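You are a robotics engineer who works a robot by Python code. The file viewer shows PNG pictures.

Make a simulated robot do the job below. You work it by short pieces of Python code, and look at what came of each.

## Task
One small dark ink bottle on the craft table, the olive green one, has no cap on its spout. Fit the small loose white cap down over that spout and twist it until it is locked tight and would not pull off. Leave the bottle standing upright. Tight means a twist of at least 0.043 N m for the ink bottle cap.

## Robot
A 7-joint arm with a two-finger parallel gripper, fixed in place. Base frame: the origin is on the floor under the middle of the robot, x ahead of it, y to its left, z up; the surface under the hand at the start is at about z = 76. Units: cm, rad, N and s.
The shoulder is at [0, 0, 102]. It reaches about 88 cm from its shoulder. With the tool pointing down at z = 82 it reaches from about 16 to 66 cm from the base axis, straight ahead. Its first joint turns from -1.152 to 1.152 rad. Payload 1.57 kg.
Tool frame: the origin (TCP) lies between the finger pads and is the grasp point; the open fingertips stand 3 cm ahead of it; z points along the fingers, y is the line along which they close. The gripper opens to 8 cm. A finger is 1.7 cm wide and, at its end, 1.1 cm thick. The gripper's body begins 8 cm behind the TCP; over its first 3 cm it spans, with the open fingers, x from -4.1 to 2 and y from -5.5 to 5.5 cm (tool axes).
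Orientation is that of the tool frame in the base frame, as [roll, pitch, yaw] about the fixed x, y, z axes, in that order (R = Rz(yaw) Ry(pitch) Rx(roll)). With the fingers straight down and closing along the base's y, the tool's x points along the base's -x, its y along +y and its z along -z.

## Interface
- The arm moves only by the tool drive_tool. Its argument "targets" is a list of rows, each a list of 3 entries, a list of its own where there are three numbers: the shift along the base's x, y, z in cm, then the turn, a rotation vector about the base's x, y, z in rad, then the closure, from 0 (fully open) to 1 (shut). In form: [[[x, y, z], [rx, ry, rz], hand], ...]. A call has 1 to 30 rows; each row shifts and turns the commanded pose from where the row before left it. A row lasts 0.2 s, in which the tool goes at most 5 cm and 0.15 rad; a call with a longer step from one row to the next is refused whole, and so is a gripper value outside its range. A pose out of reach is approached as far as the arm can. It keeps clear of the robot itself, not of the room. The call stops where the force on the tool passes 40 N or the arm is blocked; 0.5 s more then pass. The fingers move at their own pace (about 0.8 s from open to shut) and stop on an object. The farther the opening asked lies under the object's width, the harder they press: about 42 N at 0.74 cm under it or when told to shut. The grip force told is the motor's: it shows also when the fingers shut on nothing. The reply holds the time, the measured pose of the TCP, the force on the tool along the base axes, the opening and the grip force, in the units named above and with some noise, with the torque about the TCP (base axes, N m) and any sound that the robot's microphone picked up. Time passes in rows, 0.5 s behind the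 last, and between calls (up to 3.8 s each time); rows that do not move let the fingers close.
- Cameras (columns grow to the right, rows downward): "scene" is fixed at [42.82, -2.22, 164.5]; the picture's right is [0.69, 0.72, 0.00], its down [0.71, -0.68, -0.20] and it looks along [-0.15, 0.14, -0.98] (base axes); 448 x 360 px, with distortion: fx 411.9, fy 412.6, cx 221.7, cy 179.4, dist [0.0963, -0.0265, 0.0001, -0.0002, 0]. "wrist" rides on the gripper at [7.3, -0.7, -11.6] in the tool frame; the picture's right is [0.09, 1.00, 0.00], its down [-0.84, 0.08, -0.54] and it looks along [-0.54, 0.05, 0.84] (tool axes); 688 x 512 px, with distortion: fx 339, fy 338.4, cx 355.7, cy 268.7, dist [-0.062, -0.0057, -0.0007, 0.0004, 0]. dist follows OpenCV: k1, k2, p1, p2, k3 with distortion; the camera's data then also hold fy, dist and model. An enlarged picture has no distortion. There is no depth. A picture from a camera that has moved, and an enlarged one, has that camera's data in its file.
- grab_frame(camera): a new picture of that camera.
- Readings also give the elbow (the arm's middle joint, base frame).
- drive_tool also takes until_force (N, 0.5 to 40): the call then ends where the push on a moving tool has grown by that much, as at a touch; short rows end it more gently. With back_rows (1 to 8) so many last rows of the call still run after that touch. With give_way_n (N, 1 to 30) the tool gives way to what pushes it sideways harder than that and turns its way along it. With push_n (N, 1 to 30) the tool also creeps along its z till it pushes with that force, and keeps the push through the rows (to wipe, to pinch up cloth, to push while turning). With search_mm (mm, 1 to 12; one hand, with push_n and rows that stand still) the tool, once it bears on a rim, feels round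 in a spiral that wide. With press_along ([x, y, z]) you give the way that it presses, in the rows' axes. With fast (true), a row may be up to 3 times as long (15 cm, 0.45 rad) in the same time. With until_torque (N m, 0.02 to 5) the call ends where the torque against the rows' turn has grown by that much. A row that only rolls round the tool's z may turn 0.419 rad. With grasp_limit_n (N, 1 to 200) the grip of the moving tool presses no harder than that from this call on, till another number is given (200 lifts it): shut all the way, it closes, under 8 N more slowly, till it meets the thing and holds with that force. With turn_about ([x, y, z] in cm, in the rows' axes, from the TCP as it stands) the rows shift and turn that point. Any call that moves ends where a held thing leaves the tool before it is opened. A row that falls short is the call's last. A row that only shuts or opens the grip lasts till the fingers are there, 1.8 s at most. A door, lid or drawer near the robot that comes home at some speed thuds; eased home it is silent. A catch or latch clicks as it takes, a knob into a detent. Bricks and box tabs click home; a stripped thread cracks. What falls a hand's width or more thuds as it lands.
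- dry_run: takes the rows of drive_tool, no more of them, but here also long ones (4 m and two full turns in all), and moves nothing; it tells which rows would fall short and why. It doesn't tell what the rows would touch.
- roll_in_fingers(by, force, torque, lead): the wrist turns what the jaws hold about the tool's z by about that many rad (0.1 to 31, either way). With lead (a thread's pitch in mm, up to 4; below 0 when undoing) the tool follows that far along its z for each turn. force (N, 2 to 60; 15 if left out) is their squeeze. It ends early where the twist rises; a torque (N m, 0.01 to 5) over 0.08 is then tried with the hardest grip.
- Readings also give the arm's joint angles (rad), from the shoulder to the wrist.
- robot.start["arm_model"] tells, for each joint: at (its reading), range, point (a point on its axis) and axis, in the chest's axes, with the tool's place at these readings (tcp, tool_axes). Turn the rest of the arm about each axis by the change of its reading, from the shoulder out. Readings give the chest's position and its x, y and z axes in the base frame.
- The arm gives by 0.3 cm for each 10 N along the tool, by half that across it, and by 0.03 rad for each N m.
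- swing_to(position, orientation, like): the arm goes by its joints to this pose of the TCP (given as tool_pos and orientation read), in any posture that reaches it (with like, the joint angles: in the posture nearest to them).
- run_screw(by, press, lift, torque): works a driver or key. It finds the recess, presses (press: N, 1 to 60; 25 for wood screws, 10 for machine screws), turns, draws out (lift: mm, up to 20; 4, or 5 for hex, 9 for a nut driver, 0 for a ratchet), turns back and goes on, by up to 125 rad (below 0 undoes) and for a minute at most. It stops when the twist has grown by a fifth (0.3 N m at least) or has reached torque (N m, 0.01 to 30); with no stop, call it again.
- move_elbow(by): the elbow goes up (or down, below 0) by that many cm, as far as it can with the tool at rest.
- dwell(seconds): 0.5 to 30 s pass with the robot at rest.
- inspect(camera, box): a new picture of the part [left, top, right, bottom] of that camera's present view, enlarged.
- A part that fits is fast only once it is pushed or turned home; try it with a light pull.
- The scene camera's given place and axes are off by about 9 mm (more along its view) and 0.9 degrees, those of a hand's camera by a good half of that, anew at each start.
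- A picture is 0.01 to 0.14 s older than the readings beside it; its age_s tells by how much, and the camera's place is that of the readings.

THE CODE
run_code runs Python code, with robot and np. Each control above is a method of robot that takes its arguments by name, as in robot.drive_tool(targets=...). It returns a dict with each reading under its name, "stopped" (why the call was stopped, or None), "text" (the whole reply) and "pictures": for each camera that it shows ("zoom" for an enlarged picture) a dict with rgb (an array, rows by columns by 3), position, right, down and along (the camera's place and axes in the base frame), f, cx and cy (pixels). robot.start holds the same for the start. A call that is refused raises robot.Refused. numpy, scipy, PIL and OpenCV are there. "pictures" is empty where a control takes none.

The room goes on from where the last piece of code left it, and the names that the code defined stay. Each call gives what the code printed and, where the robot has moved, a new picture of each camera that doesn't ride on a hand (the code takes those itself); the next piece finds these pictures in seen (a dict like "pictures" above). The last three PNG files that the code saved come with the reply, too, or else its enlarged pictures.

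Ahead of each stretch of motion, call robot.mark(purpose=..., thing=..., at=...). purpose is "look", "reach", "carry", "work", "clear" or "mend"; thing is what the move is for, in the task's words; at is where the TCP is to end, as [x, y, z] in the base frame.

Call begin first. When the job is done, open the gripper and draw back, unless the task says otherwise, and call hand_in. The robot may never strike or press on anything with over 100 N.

Request:
begin()

```text
The code runs in /workdir/runs/start0.
clock: 0.0
tool_pos: [51.48, 5.24, 107.52]
orientation: [-3.141, 0.001, 3.141]
wrist_force: [0.4, -0.3, 0.2]
wrist_torque: [0.0, 0.01, 0.0]
finger_gap: 8.02
gripper_force: 0.1
joint angles: [-0.101, 0.623, -0.093, 1.201, 0.0, 1.41, 0.101]
elbow: [22.55, 2.1, 131.53]
chest position: [-0.09, -0.09, 101.98]
chest axes: [[1.0, 0.0004, 0.0], [-0.0004, 1.0, 0.0], [0.0, 0.0, 1.0]]
at 0 s; pictures: scene
```

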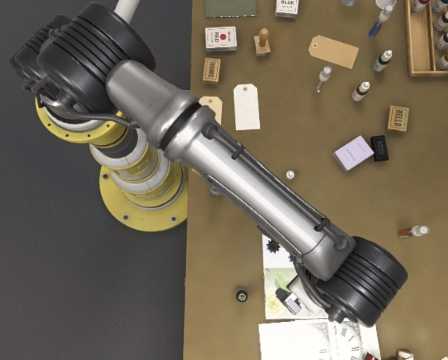

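```python
print(robot.start.keys())
print(robot.start['arm_model'])
from PIL import Image
def save(p,name,s=1):
    im=Image.fromarray(p['rgb'])
    if s!=1: im=im.resize((int(im.width*s),int(im.height*s)),Image.LANCZOS)
    im.save(name)
r=robot.grab_frame(camera='wrist'); W0=r['pictures']['wrist']; save(W0,'w0.png',1.5)
print({k:v for k,v in W0.items() if k!='rgb'})
r=robot.grab_frame(camera='scene'); S0=r['pictures']['scene']; save(S0,'s0.png',2.5)
print({k:v for k,v in S0.items() if k!='rgb'})
print(r['text'])
```

```text
dict_keys(['stopped', 'text', 'clock', 'tool_pos', 'orientation', 'wrist_force', 'wrist_torque', 'finger_gap', 'gripper_force', 'joint angles', 'elbow', 'chest position', 'chest axes', 'pictures', 'arm_model'])
{'at': [-0.10071, 0.62291, -0.09285, 1.20026, 0.0, 1.4111, 0.10036], 'range': [[-1.11701, 1.11701], [-1.46608, 2.05949], [-0.45379, 1.65806], [0.03491, 2.56563], [-2.86234, 2.86234], [-2.00713, 2.00713], [-3.00197, 3.00197]], 'point': [[0.0, 0.0, -11.8], [0.0, 0.0, 0.0], [10.73, 1.08, 15.01], [22.49, 2.27, 29.5], [32.07, 3.24, 30.85], [51.46, 5.2, 27.71], [51.47, 5.2, 21.11]], 'axis': [[0.0, 0.0, -1.0], [-0.1006, 0.9949, 0.0], [-0.1006, 0.9949, 0.0], [-0.1006, 0.9949, 0.0], [0.9823, 0.0993, -0.159], [-0.1006, 0.9949, 0.0], [0.0001, 0.0, -1.0]], 'slides': [False, False, False, False, False, False, False], 'tcp': [51.47, 5.2, 5.61], 'tool_axes': [[-1.0, -0.0004, -0.0001], [-0.0004, 1.0, 0.0], [0.0001, 0.0, -1.0]]}
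{'position': array([ 44.28,   4.67, 119.4 ]), 'right': array([-9.260e-02,  9.957e-01,  3.000e-04]), 'down': array([0.8361, 0.0776, 0.5431]), 'along': array([ 0.5407,  0.0505, -0.8396]), 'f': 339.0, 'cx': 355.7, 'cy': 268.7, 'fy': 338.4, 'dist': array([-0.062 , -0.0057, -0.0007,  0.0004,  0.    ]), 'model': 'radial', 'age_s': 0.018}
{'position': array([ 42.82,  -2.22, 164.5 ]), 'right': array([0.6902, 0.7236, 0.    ]), 'down': array([ 0.7089, -0.6761, -0.2008]), 'along': array([-0.1453,  0.1386, -0.9796]), 'f': 411.9, 'cx': 221.7, 'cy': 179.4, 'fy': 412.6, 'dist': array([ 0.0963, -0.0265,  0.0001, -0.0002,  0.    ]), 'model': 'radial', 'age_s': 0.083}
taken
at 0 s; pictures: w0.png, s0.png
```

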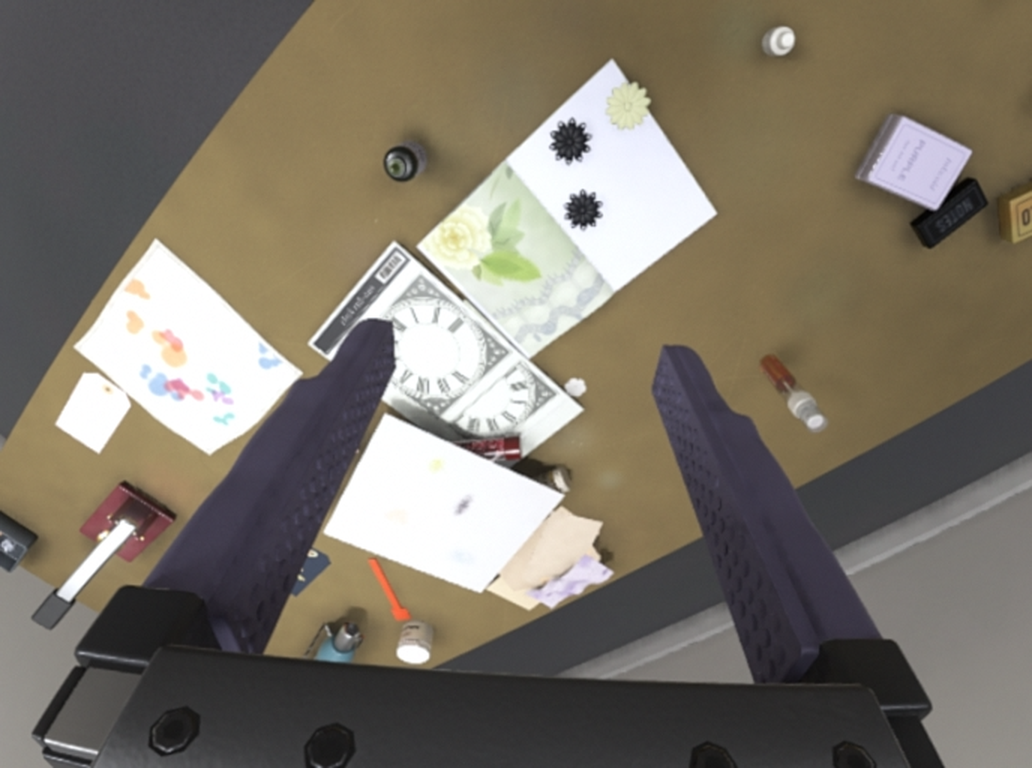

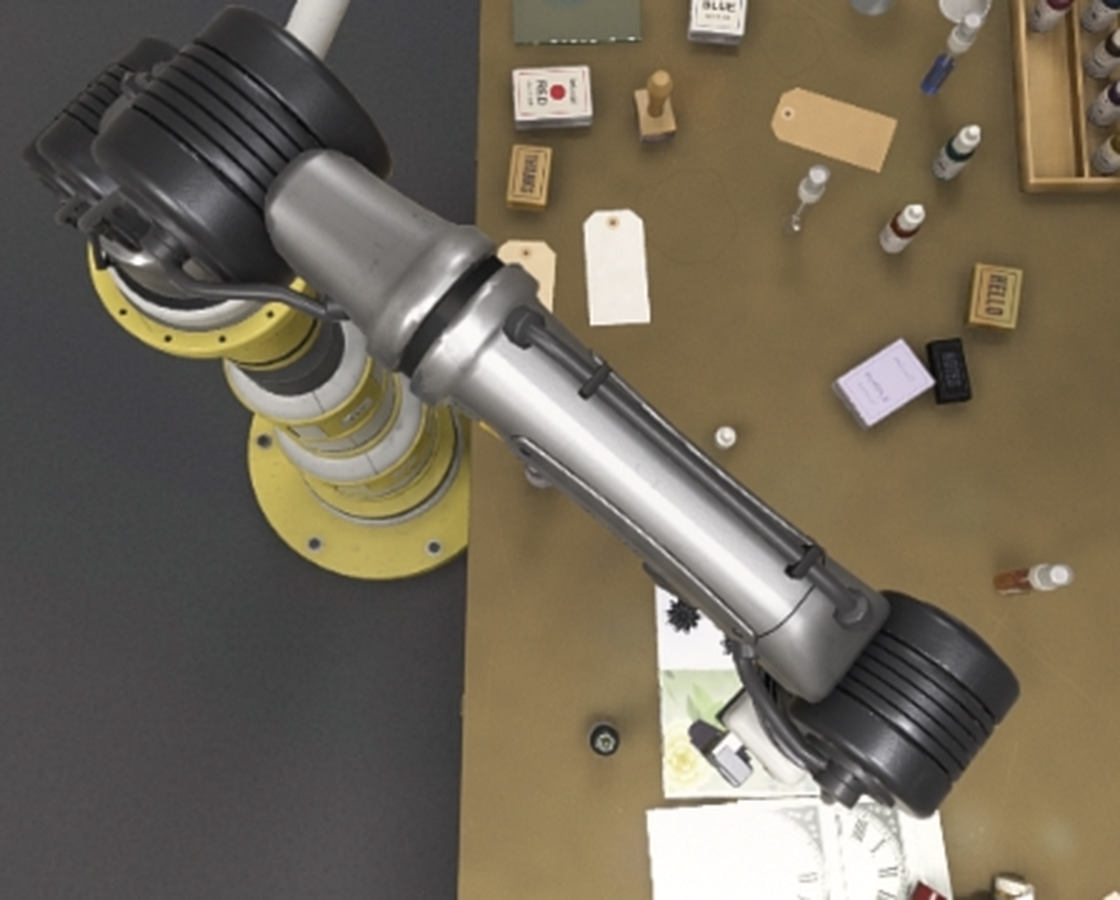

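```python
import cv2
def zoom(cam,u,v,h):
    r=robot.inspect(camera=cam,box=[int(u-h),int(v-h),int(u+h),int(v+h)])
    return r['pictures']['zoom']
def ray(p,u,v):
    K=np.array([[p['f'],0,p['cx']],[0,p.get('fy',p['f']),p['cy']],[0,0,1.]])
    d=np.array(p.get('dist',np.zeros(5)),float)
    x,y=cv2.undistortPoints(np.array([[[u,v]]],float),K,d)[0,0]
    r=np.array(p['along'])+x*np.array(p['right'])+y*np.array(p['down'])
    return np.array(p['position'],float),r/np.linalg.norm(r)
def atz(p,u,v,z):
    o,d=ray(p,u,v); return o+d*(z-o[2])/d[2]
def proj(p,X):
    X=np.atleast_2d(np.array(X,float))-p['position']
    c=np.stack([X@p['right'],X@p['down'],X@p['along']],1)
    K=np.array([[p['f'],0,p['cx']],[0,p.get('fy',p['f']),p['cy']],[0,0,1.]])
    d=np.array(p.get('dist',np.zeros(5)),float)
    return cv2.projectPoints(c,np.zeros(3),np.zeros(3),K,d)[0][:,0]
def tri(rs):
    A=np.zeros((3,3));b=np.zeros(3)
    for o,d in rs:
        M=np.eye(3)-np.outer(d,d);A+=M;b+=M@o
    X=np.linalg.solve(A,b)
    return X,[np.linalg.norm(np.cross(X-o,d)) for o,d in rs]
Z=[zoom('scene',241,295,20),zoom('scene',290,175,20),zoom('wrist',270,107,28),zoom('wrist',520,28,28)]
for z in Z: print(z['rgb'].shape,{k:v for k,v in z.items() if k!='rgb'})
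def mont(Z,name,s=512):
    im=Image.new('RGB',(s*len(Z),s))
    for i,z in enumerate(Z): im.paste(Image.fromarray(z['rgb']).resize((s,s),Image.LANCZOS),(i*s,0))
    im.save(name)
mont(Z[:2],'a.png');mont(Z[2:],'b.png')
print(tri([ray(S0,604/2.5,741/2.5),ray(W0,396/1.5,165/1.5)]))
print(tri([ray(S0,726/2.5,435/2.5),ray(W0,786/1.5,40/1.5)]))
```

```text
(358, 448, 3) {'position': array([ 42.82,  -2.22, 164.5 ]), 'right': array([0.6902, 0.7236, 0.    ]), 'down': array([ 0.7089, -0.6761, -0.2008]), 'along': array([-0.1453,  0.1386, -0.9796]), 'f': 3774.6, 'cx': 48.0, 'cy': -869.5, 'age_s': 0.083}
(358, 448, 3) {'position': array([ 42.82,  -2.22, 164.5 ]), 'right': array([0.6902, 0.7236, 0.    ]), 'down': array([ 0.7089, -0.6761, -0.2008]), 'along': array([-0.1453,  0.1386, -0.9796]), 'f': 3699.6, 'cx': -387.5, 'cy': 218.6, 'age_s': 0.083}
(510, 688, 3) {'position': array([ 44.28,   4.67, 119.4 ]), 'right': array([-9.260e-02,  9.957e-01,  3.000e-04]), 'down': array([0.8361, 0.0776, 0.5431]), 'along': array([ 0.5407,  0.0505, -0.8396]), 'f': 2875.8, 'cx': 1088.6, 'cy': 1659.1, 'age_s': 0.018}
(510, 688, 3) {'position': array([ 44.28,   4.67, 119.4 ]), 'right': array([-9.260e-02,  9.957e-01,  3.000e-04]), 'down': array([0.8361, 0.0776, 0.5431]), 'along': array([ 0.5407,  0.0505, -0.8396]), 'f': 2498.1, 'cx': -942.6, 'cy': 2140.5, 'age_s': 0.018}
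(array([49.51732393, -3.52346661, 84.91818884]), [np.float64(0.006761982975416092), np.float64(0.00676198297540612)])
(array([39.48353531, 21.5320437 , 78.19919699]), [np.float64(0.19696459418400952), np.float64(0.1969645941840159)])
at 0 s; pictures: a.png, b.png
```

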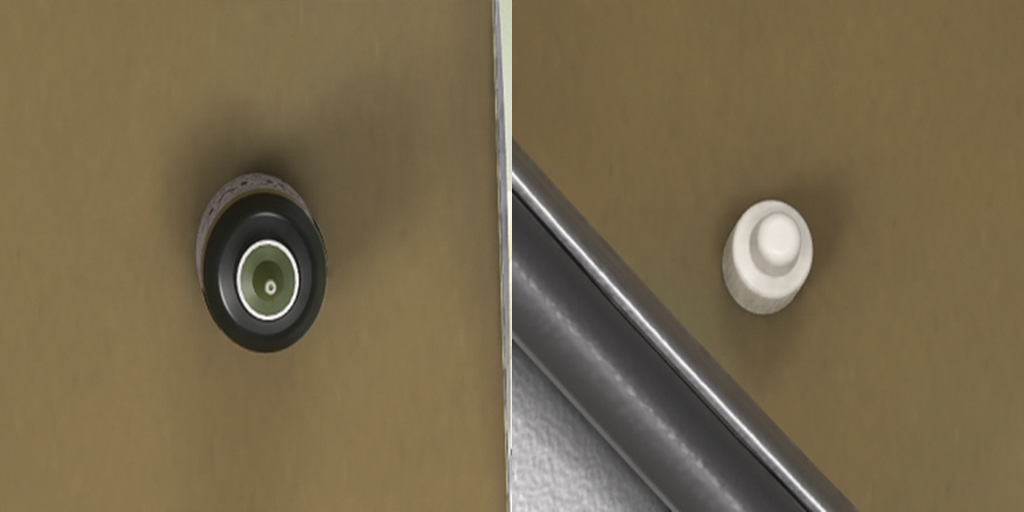

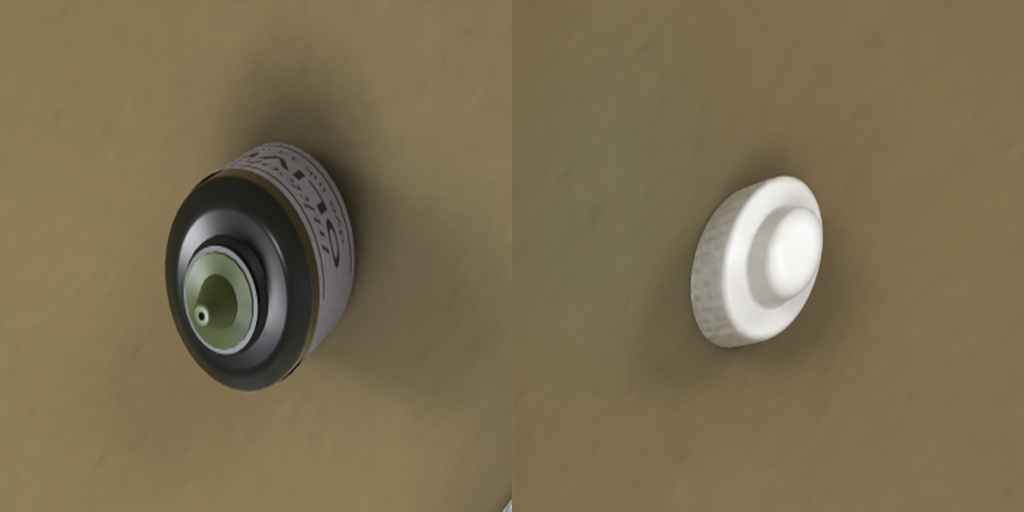

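```python
def mont(Z,name,h=512):
    ims=[Image.fromarray(z['rgb']) for z in Z]
    ims=[i.resize((int(i.width*h/i.height),h),Image.LANCZOS) if i.height!=h else i for i in ims]
    im=Image.new('RGB',(sum(i.width for i in ims),h));x=0
    for i in ims: im.paste(i,(x,0));x+=i.width
    im.save(name)
Zs=zoom('scene',371,76,32); save(Zs,'a.png',2)
print({k:v for k,v in Zs.items() if k!='rgb'})
save(Z[2],'b.png',1.5);save(Z[3],'c.png',1.5)
```

```text
{'position': array([ 42.82,  -2.22, 164.5 ]), 'right': array([0.6902, 0.7236, 0.    ]), 'down': array([ 0.7089, -0.6761, -0.2008]), 'along': array([-0.1453,  0.1386, -0.9796]), 'f': 2343.7, 'cx': -610.5, 'cy': 756.5, 'age_s': 0.083}
at 0 s; pictures: a.png, b.png, c.png
```

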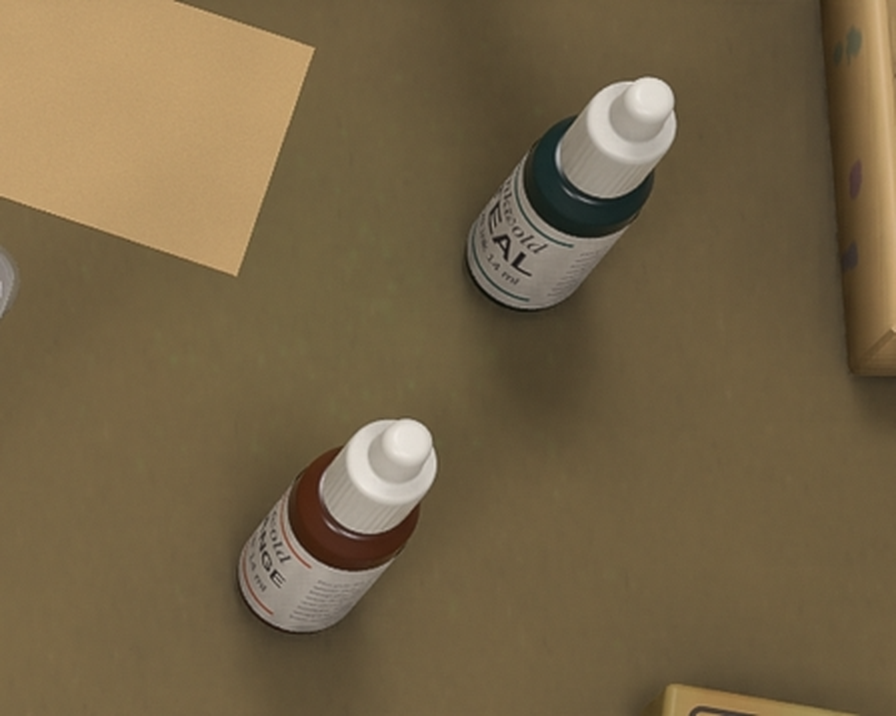

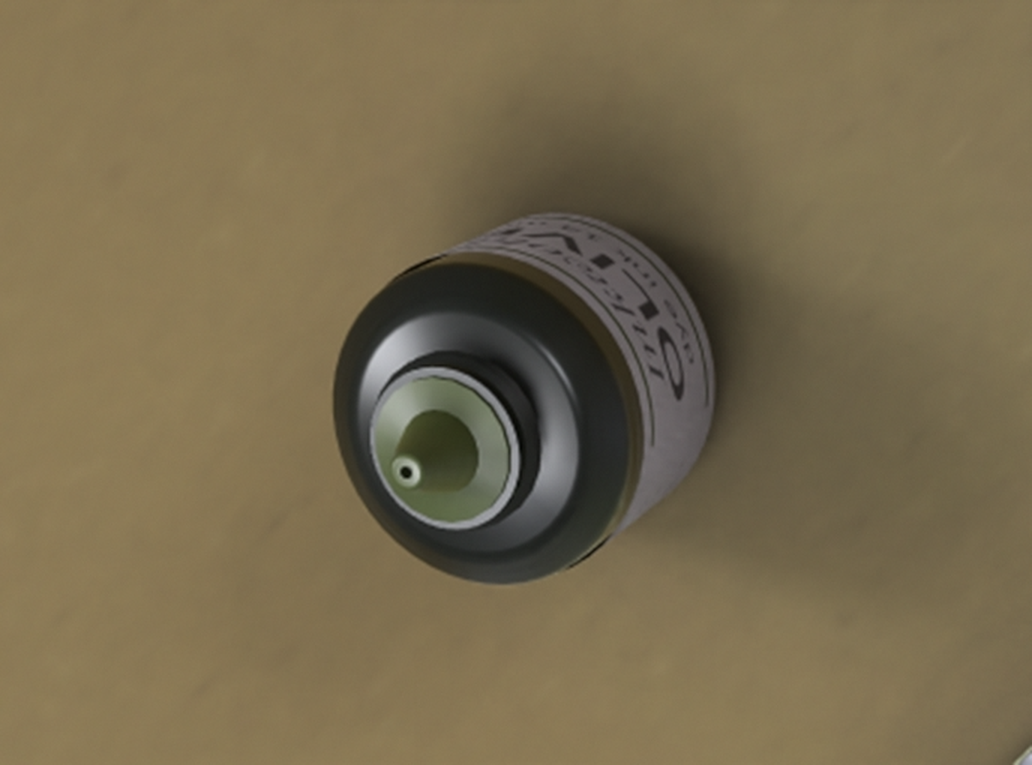

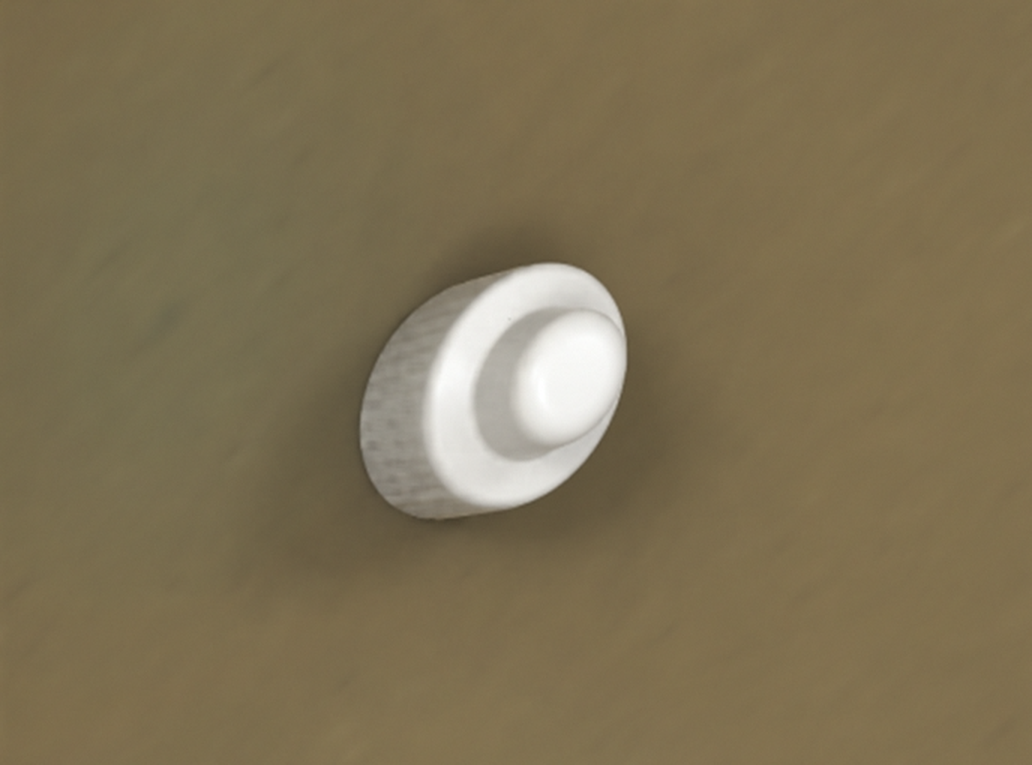

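```python
def zon(p,u,v,xy):
    o,d=ray(p,u,v)
    t=((np.array(xy[:2])-o[:2])@d[:2])/(d[:2]@d[:2])
    return o+t*d
for pts in ([(527,250),(589,176),(606,153),(631,124),(650,98)],[(300,572),(355,508),(369,487),(390,463),(408,440)]):
    b=atz(Zs,pts[0][0]/2,pts[0][1]/2,76);print('base',b, 'cm per 2x px',((b-Zs['position'])@Zs['along'])/Zs['f']/2)
    for u,v in pts[1:]: print(zon(Zs,u/2,v/2,b))
print('bottle wrist')
b=atz(Z[2],578/1.5,357/1.5,76);print(b)
for u,v in [(488,416),(446,447),(406,471)]: print(zon(Z[2],u/1.5,v/1.5,b))
print('cap wrist')
b=atz(Z[3],457/1.5,399/1.5,76);print(b)
for u,v in [(524,386),(573,377)]: print(zon(Z[3],u/1.5,v/1.5,b))
for u,v in [(552,262),(492,510),(423,410)]: print(atz(Z[3],u/1.5,v/1.5,78))
print(tri([ray(Z[0],270*448/512,287*358/512),ray(Z[2],406/1.5,471/1.5)]))
print(atz(Z[1],(776-512)*448/512,237*358/512,79.2))
```

```text
base [35.27289404 54.25708487 76.        ] cm per 2x px 0.02039913778617999
[35.33132932 54.26483212 79.21439214]
[35.31445604 54.26260772 80.12952088]
[35.34679584 54.26686206 81.3214653 ]
[35.32479531 54.26397196 82.30554729]
base [36.82274654 45.74998701 76.        ] cm per 2x px 0.0200995522309662
[36.87969454 45.75703806 79.2139777 ]
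[36.83778843 45.75186277 80.13619192]
[36.86396222 45.75510387 81.2718465 ]
[36.85779117 45.75434232 82.29114286]
bottle wrist
[50.16220837 -4.39115979 76.        ]
[50.17667172 -4.38173778 79.71693251]
[50.19996674 -4.36642342 81.310674  ]
[50.1939746  -4.37037917 82.64225002]
cap wrist
[39.65387977 21.70353442 76.        ]
[39.66031748 21.70528022 77.43368546]
[39.66829768 21.70743706 78.42207647]
[38.86049519 21.39623991 78.        ]
[40.61331981 21.52111263 78.        ]
[39.97094814 20.64658398 78.        ]
(array([49.62939947, -3.50524086, 86.15846586]), [np.float64(0.001196950462767257), np.float64(0.001196950462771029)])
[39.32270931 21.29301836 79.2       ]
at 0 s; pictures: none, as the robot has not moved
```

```python
for i in range(4):
    r=robot.grab_frame(camera='wrist'); print({k:v for k,v in r.items() if k!='pictures'}, r['pictures']['wrist']['position'], r['pictures']['wrist']['along'])
def tiles(cam='wrist',nx=4,ny=3,w=200,h=149,vmax=420):
    T=[]
    for j in range(ny):
        for i in range(nx):
            l=int(i*(688-w)/(nx-1));t=int(j*(vmax-h)/(ny-1))
            T.append(robot.inspect(camera=cam,box=[l,t,l+w,t+h])['pictures']['zoom'])
    return T
T0=tiles()
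F0=[robot.inspect(camera='wrist',box=b)['pictures']['zoom'] for b in ([180,195,310,292],[400,210,530,307])]
mont(F0,'a.png',510)
print(robot.inspect(camera='wrist',box=[180,195,310,292])['text'])
```

```text
{'stopped': None, 'text': 'taken', 'taken': ''} [ 44.28   4.67 119.4 ] [ 0.5407  0.0505 -0.8396]
{'stopped': None, 'text': 'taken', 'taken': ''} [ 44.28   4.67 119.4 ] [ 0.5407  0.0505 -0.8396]
{'stopped': None, 'text': 'taken', 'taken': ''} [ 44.28   4.67 119.4 ] [ 0.5407  0.0505 -0.8396]
{'stopped': None, 'text': 'taken', 'taken': ''} [ 44.28   4.67 119.4 ] [ 0.5407  0.0505 -0.8396]
5.14 times; it has an f, cx and cy of its own
at 0 s; pictures: a.png
```

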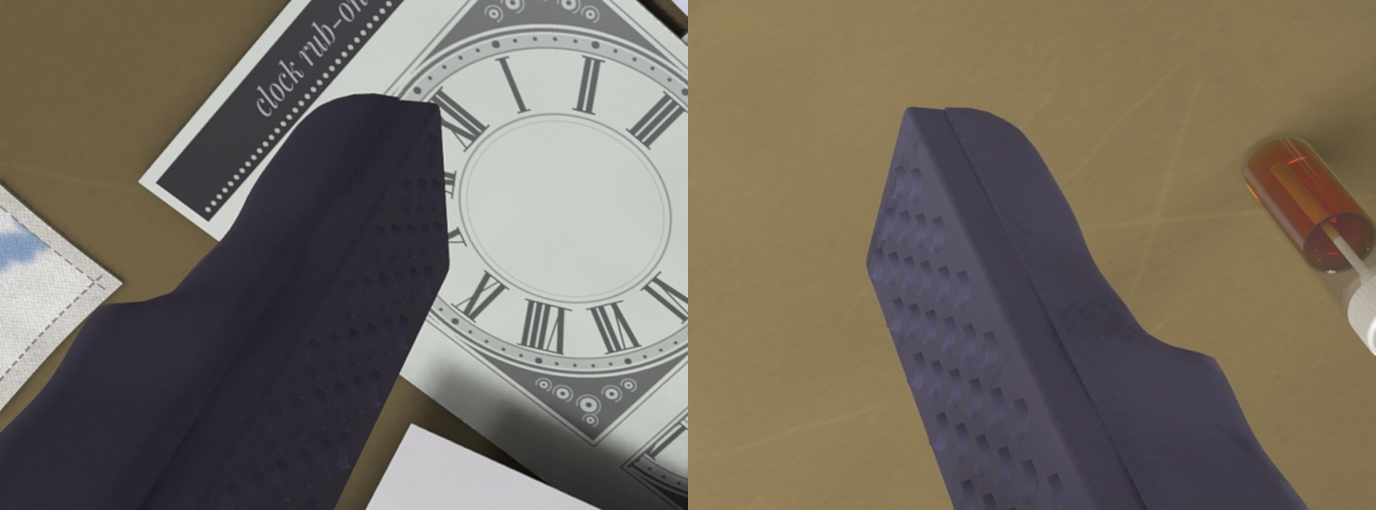

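```python
from scipy.spatial.transform import Rotation as Rot
def Rof(r): return Rot.from_euler('xyz',r['orientation']).as_matrix()
cmd=np.array(robot.start['tool_pos'],float); psi=0.0; hand=0.0
def prof(n):
    t=np.linspace(0,1,n+1); s=0.5*t+0.5*(t*t*(3-2*t)); return s
def rows_to(p,ps=None,h=None,n=None):
    d=np.array(p,float)-cmd; dp=0 if ps is None else ps-psi; h1=hand if h is None else h
    if n is None: n=max(2,int(np.ceil(1.27*max(np.linalg.norm(d)/4.5,abs(dp)/0.148))))
    s=prof(n)
    return [[(d*(s[i+1]-s[i])).tolist(),[0,0,float(dp*(s[i+1]-s[i]))],float(hand+(h1-hand)*s[i+1])] for i in range(n)]
LOG=[]
def run(rows,**k):
    global cmd,psi,hand
    r=robot.drive_tool(targets=rows,**k)
    cmd=cmd+np.sum([x[0] for x in rows],0); psi+=sum(x[1][2] for x in rows); hand=rows[-1][2]
    print(r['text']); LOG.append(r)
    return r
tgt=[39.66,21.7,85.5]
rows=rows_to(tgt,1.5,0.5)
print(robot.dry_run(targets=rows)['text'])
robot.mark(purpose='reach',thing='small loose white cap',at=[39.66,21.7,79.3])
r1=run(rows)
W1=robot.grab_frame(camera='wrist')['pictures']['wrist']; save(W1,'w1.png',1.5)
T1=tiles()
for r,W in ((robot.start,W0),(r1,W1)):
    R=Rof(r); print(R.T@(W['position']-np.array(r['tool_pos'])),R.T@W['right'],R.T@W['along'])
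```

```text
every row is in reach
clock: 3.1
tool_pos: [39.57, 21.69, 85.64]
orientation: [3.138, -0.003, -1.636]
wrist_force: [-0.2, -0.3, 0.7]
wrist_torque: [0.01, 0.0, 0.01]
finger_gap: 4.01
gripper_force: 0.0
joint angles: [-0.501, 0.553, 0.236, 1.679, 0.0, 0.677, -1.004]
elbow: [21.55, 11.77, 128.22]
joints allow a turn about the tool's z of: [4.014, -1.92]
chest position: [-0.09, -0.09, 101.98]
chest axes: [[1.0, 0.0, 0.0], [0.0, 1.0, 0.0], [0.0, 0.0, 1.0]]
[  7.18777733  -0.58131189 -11.88685129] [ 9.31897423e-02  9.95644538e-01 -9.83262371e-04] [-0.53983011  0.05131834  0.84010998]
[  7.43162534  -0.71165927 -11.66038961] [ 0.08890286  0.99603654 -0.00145492] [-0.53935107  0.04936973  0.84066852]
at 3 s; pictures: scene, w1.png
```

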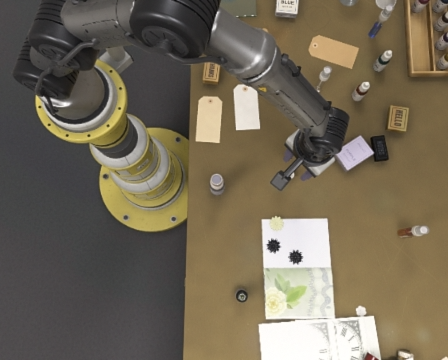

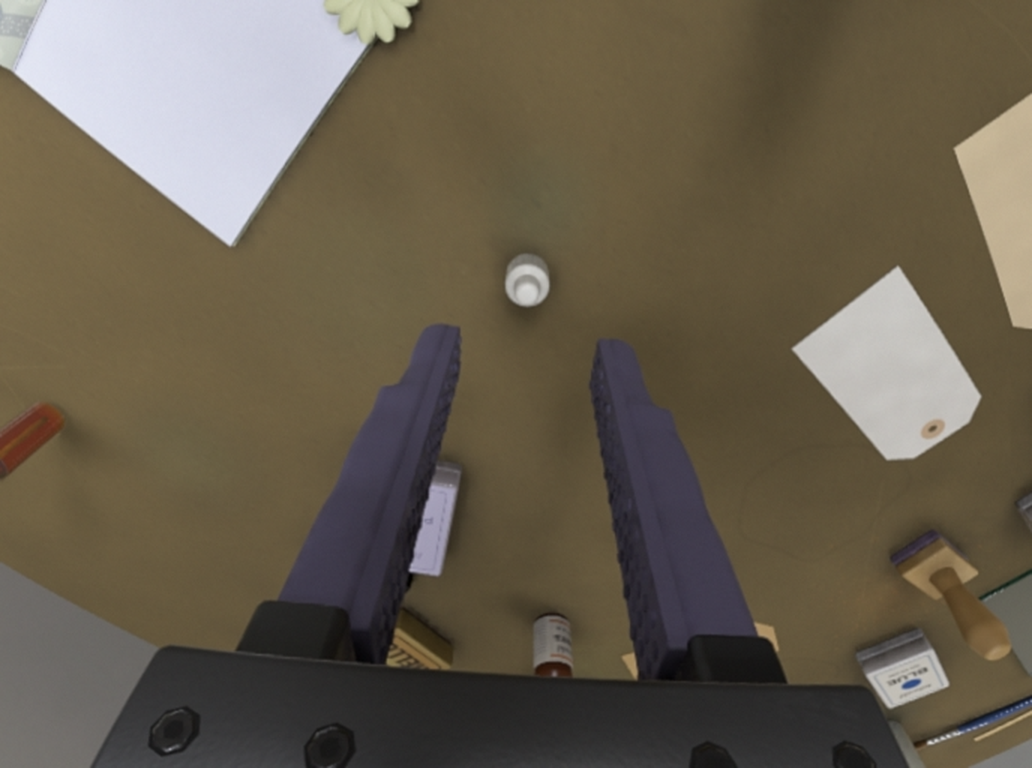

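```python
AM=robot.start['arm_model']
def fk(q):
    R=np.eye(3);t=np.zeros(3)
    for i in range(7):
        Ri=Rot.from_rotvec(np.array(AM['axis'][i])/np.linalg.norm(AM['axis'][i])*(q[i]-AM['at'][i])).as_matrix();p=np.array(AM['point'][i])
        t=t+R@(p-Ri@p);R=R@Ri
    return R@np.array(AM['tcp'])+t+np.array([0,0,102.]),R@np.array(AM['tool_axes']).T
for r,W in ((robot.start,W0),(r1,W1)):
    p,R=fk(r['joint angles']); print(p,r['tool_pos'],W['position'],R.T@(W['position']-p),R.T@W['right'],R.T@W['along'])
C1=robot.inspect(camera='wrist',box=[290,160,420,257])['pictures']['zoom']; save(C1,'a.png',2)
F1=robot.inspect(camera='wrist',box=[285,200,415,297])['pictures']['zoom']; save(F1,'b.png',2)
sift=cv2.SIFT_create(contrastThreshold=0.008)
def feats(T):
    D=[];Rr=[]
    for t in T:
        g=cv2.cvtColor(t['rgb'],cv2.COLOR_RGB2GRAY); g=cv2.createCLAHE(3,(4,4)).apply(g)
        k,d=sift.detectAndCompute(g,None)
        if d is None: continue
        D.append(d); Rr+= [[(x.pt[0]-t['cx'])/t['f'],(x.pt[1]-t['cy'])/t['f']] for x in k]
    return np.vstack(D),np.array(Rr)
def ortho(T,x0,x1,y0,y1,s=30,z=76):
    xs=np.arange(x0,x1,1/s);ys=np.arange(y0,y1,1/s)
    X,Y=np.meshgrid(xs,ys,indexing='ij');P=np.stack([X,Y,np.full_like(X,z)],-1)
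    out=np.zeros(X.shape+(3,),np.uint8)
    for t in T:
        Q=P-t['position'];w=Q@t['along'];u=Q@t['right']/w*t['f']+t['cx'];v=Q@t['down']/w*t['f']+t['cy']
        m=(w>0)&(u>1)&(v>1)&(u<t['rgb'].shape[1]-2)&(v<t['rgb'].shape[0]-2)
        im=cv2.remap(t['rgb'],u.astype('f4'),v.astype('f4'),cv2.INTER_LINEAR);out[m]=im[m]
    return out
O0=ortho(T0,33,68,2,42,20);O1=ortho(T1,33,68,2,42,20)
Image.fromarray(np.hstack([O0,O1])).save('c.png')
```

```text
[ 51.47698576   5.21578863 107.58994498] [51.48, 5.24, 107.52] [ 44.28   4.67 119.4 ] [  7.19089674  -0.54492781 -11.81380363] [ 9.25500680e-02  9.95704721e-01 -3.05732534e-04] [-0.5402677   0.05043735  0.83988204]
[39.5774865  21.66925948 85.69859244] [39.57, 21.69, 85.64] [39.84 14.26 97.32] [  7.39781161  -0.71468344 -11.60968449] [ 0.08943488  0.99598759 -0.00221306] [-0.53837881  0.05021411  0.84124156]
at 3 s; pictures: a.png, b.png, c.png
```

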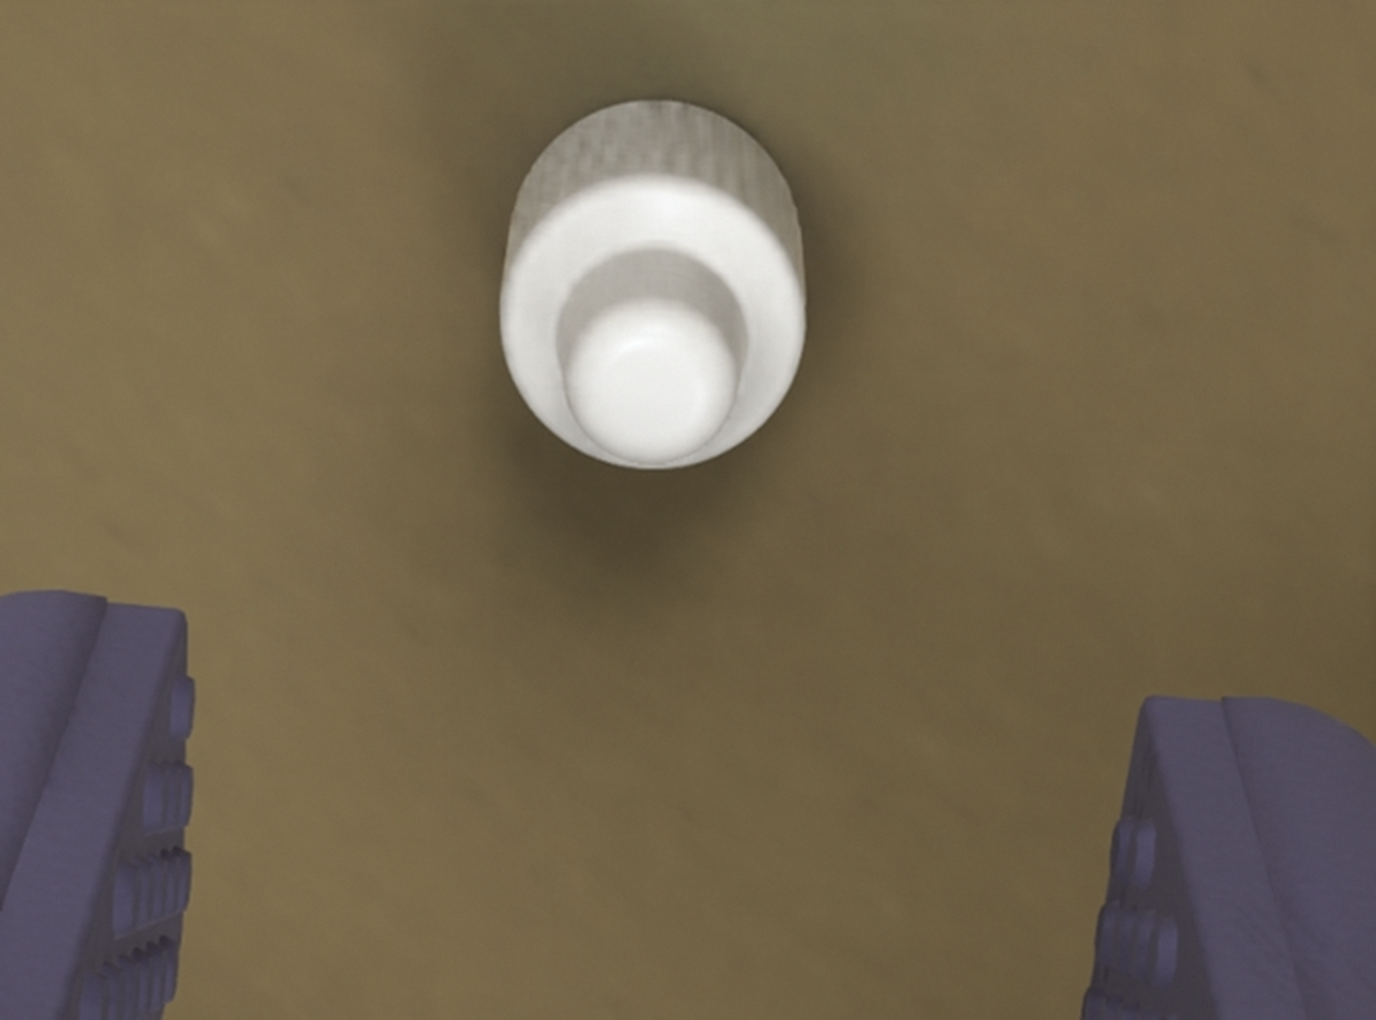

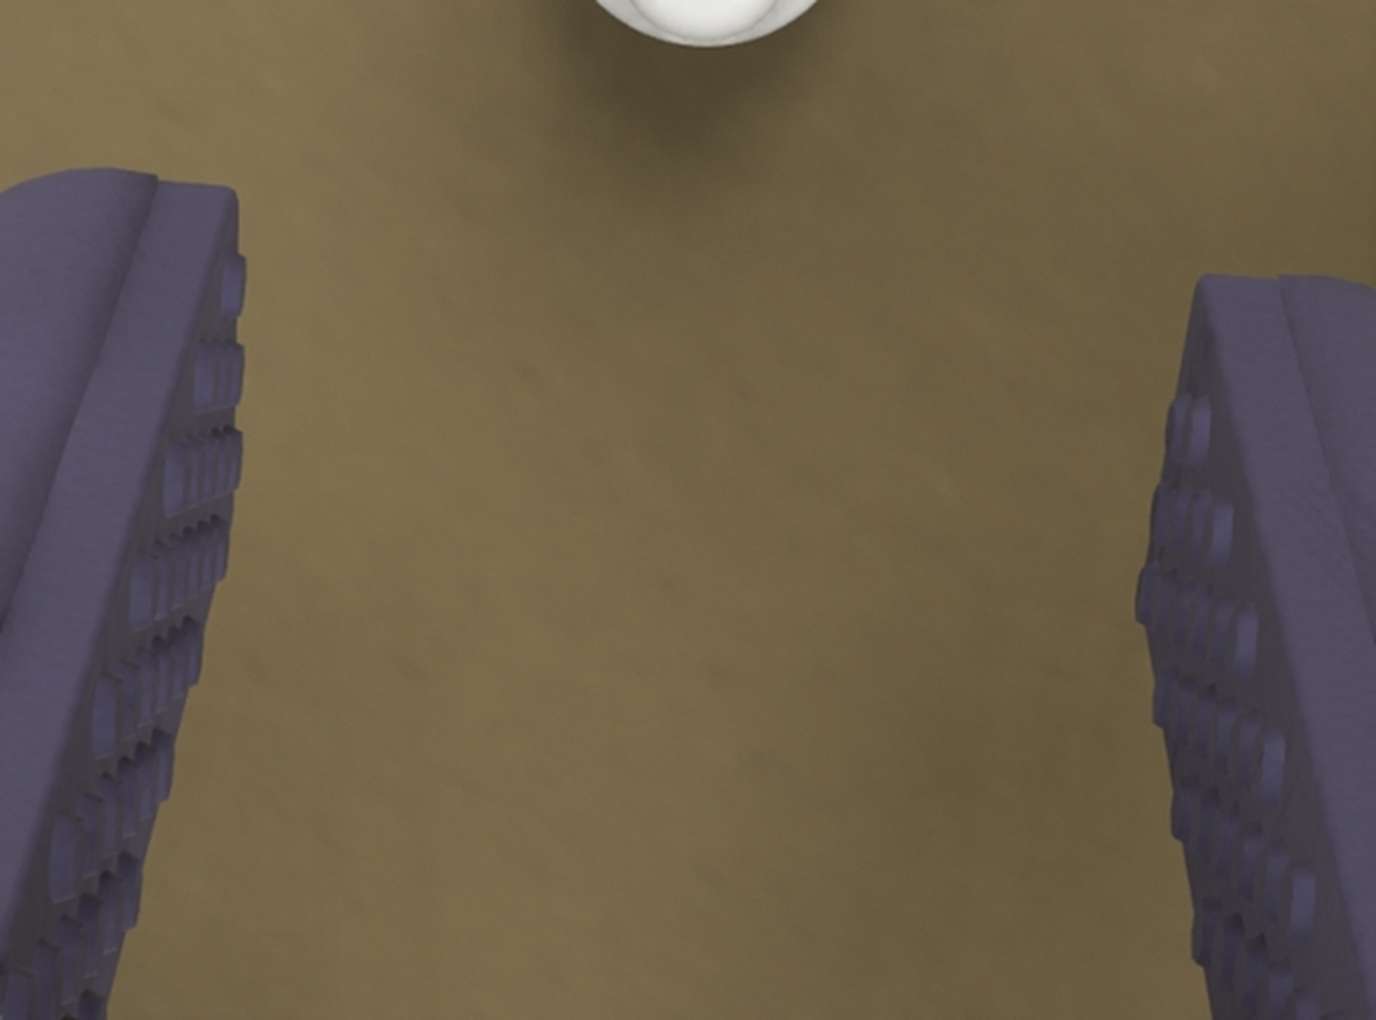

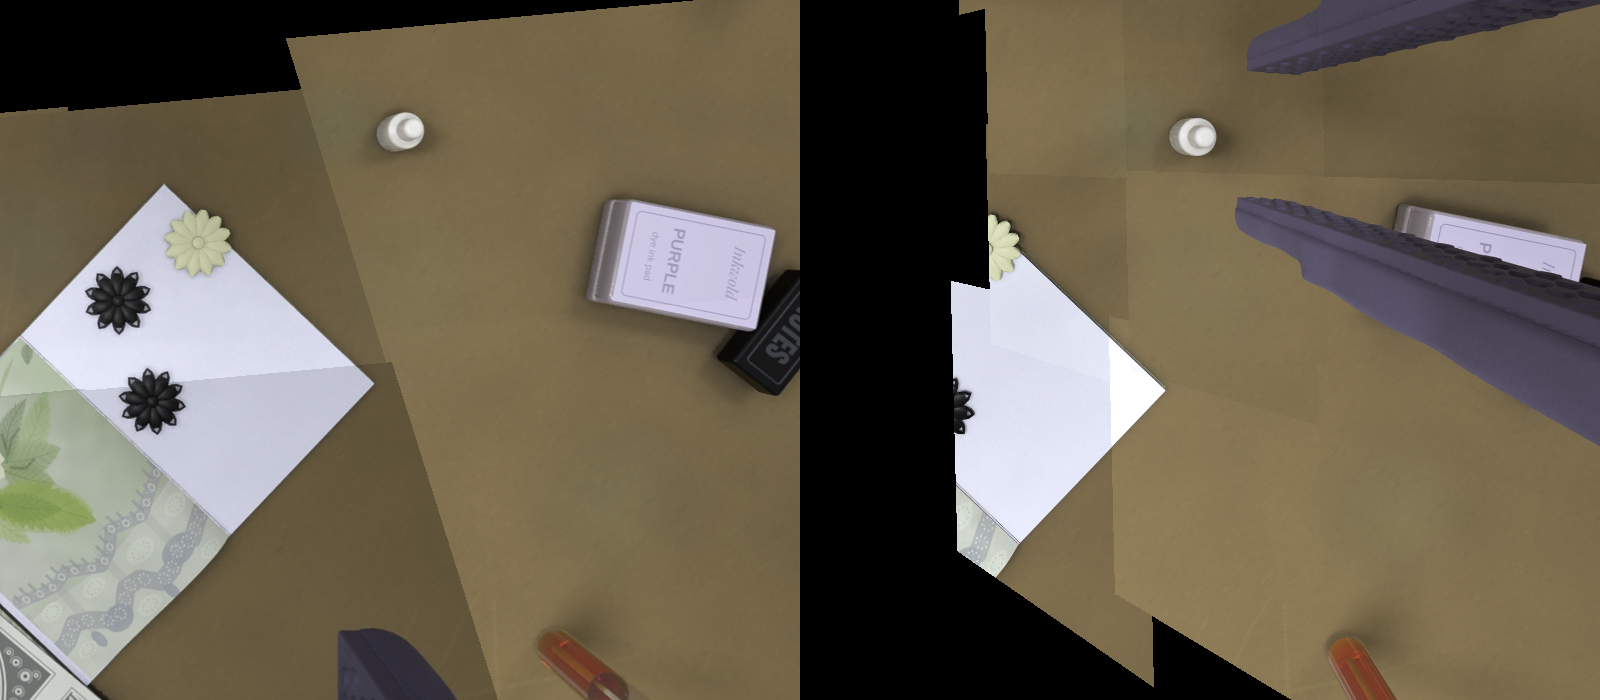

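```python
from scipy.optimize import least_squares
def hp(O):
    g=cv2.cvtColor(O,cv2.COLOR_RGB2GRAY).astype('f4');g=np.log(g+5)
    return np.clip(cv2.GaussianBlur(g,(0,0),1.2)-cv2.GaussianBlur(g,(0,0),6),-0.02,0.02)
def nrm(t,P):
    Q=np.array(P)-t['position'];w=Q@t['along'];return np.array([Q@t['right']/w,Q@t['down']/w])
def hportho(T,x0,x1,y0,y1,s,z=76):
    out=None
    for t in T:
        O=ortho([t],x0,x1,y0,y1,s,z);m=O.sum(2)>0
        if out is None: out=np.zeros(m.shape,'f4');M=np.zeros(m.shape,bool)
        if not m.any(): continue
        Oi=O.astype(int)
        fing=(Oi[...,2]>Oi[...,1]-5)&(Oi.sum(2)<400)
        m=cv2.erode((m&~fing).astype('u1'),np.ones((21,21)))>0
        out[m]=hp(O)[m];M|=m
    return out,M
def matches(Ta,Tb,x0,x1,y0,y1,s=20,h=24,sr=22,thr=0.6):
    A,Ma=hportho(Ta,x0,x1,y0,y1,s);B,Mb=hportho(Tb,x0,x1,y0,y1,s);out=[]
    for i in range(h+sr,A.shape[0]-h-sr,30):
        for j in range(h+sr,A.shape[1]-h-sr,30):
            if Ma[i-h:i+h+1,j-h:j+h+1].mean()<0.95 or Mb[i-h:i+h+1,j-h:j+h+1].mean()<0.95: continue
            c=cv2.matchTemplate(B[i-h-sr:i+h+sr+1,j-h-sr:j+h+sr+1],A[i-h:i+h+1,j-h:j+h+1],cv2.TM_CCOEFF_NORMED)
            a,b=np.unravel_index(c.argmax(),c.shape)
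            if c.max()<thr or min(a,b)<1 or max(a,b)>2*sr-1: continue
            da=0.5*(c[a-1,b]-c[a+1,b])/(c[a-1,b]-2*c[a,b]+c[a+1,b]);db=0.5*(c[a,b-1]-c[a,b+1])/(c[a,b-1]-2*c[a,b]+c[a,b+1])
            Pa=[x0+i/s,y0+j/s,76];Pb=[x0+(i+a-sr+da)/s,y0+(j+b-sr+db)/s,76]
            out.append((nrm(Ta[0],Pa),nrm(Tb[0],Pb),Pa,Pb,c.max()))
    return out
M01=matches(T0,T1,30,70,2,45)
print(len(M01))
for m in M01[::8]: print(np.round(m[2],1),np.round(np.array(m[3])-m[2],2),round(m[4],2))
Rc0=np.array([[0.0905,0.9959,-0.001],[0,0,0],[-0.5393,0.0503,0.8406]]);Rc0[1]=np.cross(Rc0[2],Rc0[0]);Rc0=Rot.from_matrix(Rc0.T).as_matrix();tc0=np.array([7.3,-0.7,-11.6])
def n_of(t,u,v): return np.array([(u-t['cx'])/t['f'],(v-t['cy'])/t['f'],1.])
fc={'Ln8':n_of(F0[0],439,103),'Lf8':n_of(F0[0],449,268),'Rn8':n_of(F0[1],219,107),'Rf8':n_of(F0[1],179,263),'Ln4':n_of(F1,118,93.5),'Rn4':n_of(F1,601,137.5)}
for k,n in fc.items():
    d=Rc0@n;print(k,tc0+d*(3-tc0[2])/d[2])
```

```text
132
[36.8 20.8 76. ] [ 0.12 -0.36  0.  ] 0.78
[38.3 20.8 76. ] [ 0.2  -0.39  0.  ] 0.89
[38.3 35.8 76. ] [ 0.18 -0.3   0.  ] 0.76
[39.8 31.3 76. ] [ 0.17 -0.3   0.  ] 0.61
[41.3 20.8 76. ] [ 0.2  -0.37  0.  ] 0.72
[45.8 22.3 76. ] [ 0.2  -0.38  0.  ] 0.89
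[53.3 34.3 76. ] [ 0.22 -0.4   0.  ] 0.78
[56.3 22.3 76. ] [ 0.23 -0.44  0.  ] 0.77
[57.8 26.8 76. ] [ 0.23 -0.44  0.  ] 0.88
[59.3 25.3 76. ] [ 0.23 -0.45  0.  ] 0.6
[59.3 40.3 76. ] [ 0.2  -0.49  0.  ] 0.82
[60.8 31.3 76. ] [ 0.18 -0.46  0.  ] 0.79
[62.3 16.3 76. ] [ 0.21 -0.44  0.  ] 0.63
[62.3 37.3 76. ] [ 0.18 -0.5   0.  ] 0.79
[63.8 32.8 76. ] [ 0.19 -0.49  0.  ] 0.77
[65.3 28.3 76. ] [ 0.16 -0.55  0.  ] 0.63
[66.8 37.3 76. ] [ 0.14 -0.53  0.  ] 0.69
Ln8 [ 0.57494722 -4.45126285  3.        ]
Lf8 [-1.12853451 -4.45645268  3.        ]
Rn8 [0.51196298 4.09152061 3.        ]
Rf8 [-1.18634526  4.08822261  3.        ]
Ln4 [ 0.56102718 -2.36912634  3.        ]
Rn4 [0.52172238 1.99919435 3.        ]
at 3 s; pictures: none, as the robot has not moved
```

```python
def toolpose(r,W,mode):
    if mode=='fk': return fk(r['joint angles'])
    if mode=='read': return np.array(r['tool_pos']),Rof(r)
    Rw=Rot.from_matrix(np.stack([W['right'],W['down'],W['along']],1)).as_matrix();R=Rw@Rc0.T
    return W['position']-R@tc0,R
def camof(x,pose):
    p,R=pose;return p+R@(tc0+x[:3]),R@Rot.from_rotvec(x[3:6]).as_matrix()@Rc0
def hit(c,n,z):
    n=np.array(n,float)
    if n.shape[-1]==2: n=np.concatenate([n,np.ones(n.shape[:-1]+(1,))],-1)
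    d=n@c[1].T;return c[0]+d*((z-c[0][2])/d[...,2])[...,None]
def fres(x):
    c=camof(x,(np.zeros(3),np.eye(3)));res=[]
    for k,n in fc.items():
        P=hit(c,n,x[7]);g=(8.02 if k[2]=='8' else 4.01)/2+x[8]
        res+=[(P[0]-(x[9] if k[1]=='n' else -x[9]))/0.02,(P[1]-(g if k[0]=='R' else -g))/0.02]
    return res
na=np.array([m[0] for m in M01]);nb=np.array([m[1] for m in M01])
SOL={}
for mode in ('fk','read','cam'):
    P0=toolpose(robot.start,W0,mode);P1=toolpose(r1,W1,mode)
    def f(x):
        P0_=(P0[0]+x[10:13],Rot.from_rotvec(x[13:16]).as_matrix()@P0[1])
        e=(hit(camof(x,P0_),na,x[6])-hit(camof(x,P1),nb,x[6]))[:,:2].ravel()/0.03
        return np.concatenate([e,fres(x),x[:3]/0.3,x[3:6]/0.006,[(x[6]-76)/0.4,(x[7]-3)/0.15],x[10:13]/0.07,x[13:16]/0.0015])
    x0=np.zeros(16);x0[6:10]=[76,3,0.1,0.82]
    s=least_squares(f,x0,loss='soft_l1');x=s.x;SOL[mode]=x
    print(mode,round(s.cost,1),np.round(x,4))
    c=camof(x,P1)
    # cap outline: base arc near point, skirt top circle extremes
    print(' base near',hit(c,n_of(C1,656/2,100/2),x[6]),' base side',hit(c,n_of(C1,520/2,190/2),x[6]),hit(c,n_of(C1,790/2,190/2),x[6]))
    for h in (1.3,1.45,1.6):
        Q=np.array([hit(c,n_of(C1,u/2,v/2),x[6]+h) for u,v in [(500,320),(806,320),(655,174),(652,469)]]);print('  ',h,Q.mean(0),np.linalg.norm(Q[0]-Q[1]),np.linalg.norm(Q[2]-Q[3]))
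    print(' tool',P1[0],P1[1][:,2])
```

```text
fk 55.4 [ 1.16000e-02  2.72900e-01  5.41900e-01  5.90000e-03 -8.00000e-04
 -2.80000e-03  7.61443e+01  2.95240e+00  9.00000e-02  8.16000e-01
  6.85000e-02  2.68000e-02 -1.29000e-02  7.00000e-04 -2.00000e-04
  1.90000e-03]
 base near [39.65316564 20.38428542 76.14431554]  base side [40.44740052 20.93988595 76.14431554] [38.84767843 20.89458361 76.14431554]
   1.3 [39.6353881  21.26519152 77.44431554] 1.734451403883244 1.7306175323286461
   1.45 [39.63478004 21.21162425 77.59431554] 1.72098846752086 1.7171843547526182
   1.6 [39.63417198 21.15805697 77.74431554] 1.7075255311584763 1.703751177176583
 tool [39.5774865  21.66925948 85.69859244] [-0.00304782 -0.00168071 -0.99999395]
read 56.5 [ 3.44000e-02  2.93000e-01  5.17100e-01  7.00000e-03 -1.30000e-03
 -2.20000e-03  7.61509e+01  2.95450e+00  9.72000e-02  8.18100e-01
  5.18000e-02  4.79000e-02 -4.70000e-03  1.30000e-03  2.00000e-04
  3.20000e-03]
 base near [39.64520661 20.37082537 76.1509465 ]  base side [40.43803623 20.92543923 76.1509465 ] [38.84116344 20.87999728 76.1509465 ]
   1.3 [39.62687835 21.25001453 77.4509465 ] 1.7311407356563868 1.7268771206881144
   1.45 [39.6262042 21.1965627 77.6009465] 1.7176809635673225 1.7134504985819257
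   1.6 [39.62553004 21.14311088 77.7509465 ] 1.704221191478251 1.7000238764757332
 tool [39.57 21.69 85.64] [-0.00378048 -0.00275951 -0.99998905]
cam 57.7 [-1.86000e-02  2.84500e-01  5.40200e-01  7.40000e-03  3.00000e-04
 -4.20000e-03  7.60376e+01  2.93320e+00  8.35000e-02  8.13800e-01
 -1.11000e-02 -1.84800e-01 -5.29000e-02 -6.00000e-04  3.00000e-04
 -5.00000e-04]
 base near [39.65965403 20.29887372 76.03762093]  base side [40.45776621 20.85714941 76.03762093] [38.85003329 20.81111499 76.03762093]
   1.3 [39.64106996 21.18882829 77.33762093] 1.7436670167514827 1.7383589976257536
   1.45 [39.64040744 21.13565237 77.48762093] 1.730215046193166 1.7249479771549945
   1.6 [39.63974492 21.08247645 77.63762093] 1.7167630756348564 1.7115369566842351
 tool [39.58282536 21.5579554  85.70046007] [-0.00404284 -0.00280066 -0.99998791]
at 3 s; pictures: none, as the robot has not moved
```

```python
X=SOL['fk']
r2=run(rows_to(cmd+np.array([0.08,-0.385,-6.3]),None,0.62,n=6))
W2=robot.grab_frame(camera='wrist')['pictures']['wrist']; T2=tiles()
C2=robot.inspect(camera='wrist',box=[285,200,415,297])['pictures']['zoom']
def circ(c,r,R=np.eye(3),n=90):
    a=np.linspace(0,2*np.pi,n);return np.array(c)+r*(np.cos(a)[:,None]*R[:,0]+np.sin(a)[:,None]*R[:,1])
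def pj(c,t,P):
    Q=(np.atleast_2d(P)-c[0])@c[1];return np.stack([Q[:,0]/Q[:,2]*t['f']+t['cx'],Q[:,1]/Q[:,2]*t['f']+t['cy']],1)
def overlay(t,c,curves,name,s=2):
    im=cv2.resize(t['rgb'],None,fx=s,fy=s,interpolation=cv2.INTER_CUBIC)
    for P,col in curves:
        for u,v in pj(c,t,P): cv2.circle(im,(int(round(u*s)),int(round(v*s))),1,col,-1)
    Image.fromarray(im).save(name)
P2=fk(r2['joint angles']);c=camof(X,P2);print(P2[0],P2[1].T@(W2['position']-P2[0]))
ax=lambda P,z:P[0]+P[1][:,2]*(z-P[0][2])/P[1][2,2]
overlay(C2,c,[(circ(ax(P2,X[6]),0.89),(255,0,0)),(circ(ax(P2,X[6]+1.3),0.866),(0,0,255))],'a.png')
```

```text
clock: 4.9
tool_pos: [39.66, 21.2, 79.48]
orientation: [3.14, 0.003, -1.638]
wrist_force: [-0.5, -0.1, 0.0]
wrist_torque: [0.0, -0.01, 0.01]
finger_gap: 3.01
gripper_force: 0.0
joint angles: [-0.489, 0.648, 0.304, 1.662, 0.007, 0.527, -1.021]
elbow: [24.83, 13.03, 125.12]
joints allow a turn about the tool's z of: [4.014, -1.92]
chest position: [-0.09, -0.09, 101.98]
chest axes: [[1.0, 0.0, 0.0], [0.0, 1.0, 0.0], [0.0, 0.0, 1.0]]
[39.67424064 21.1954694  79.36760331] [  7.26072491  -0.77836937 -11.65724141]
at 5 s; pictures: scene, a.png
```

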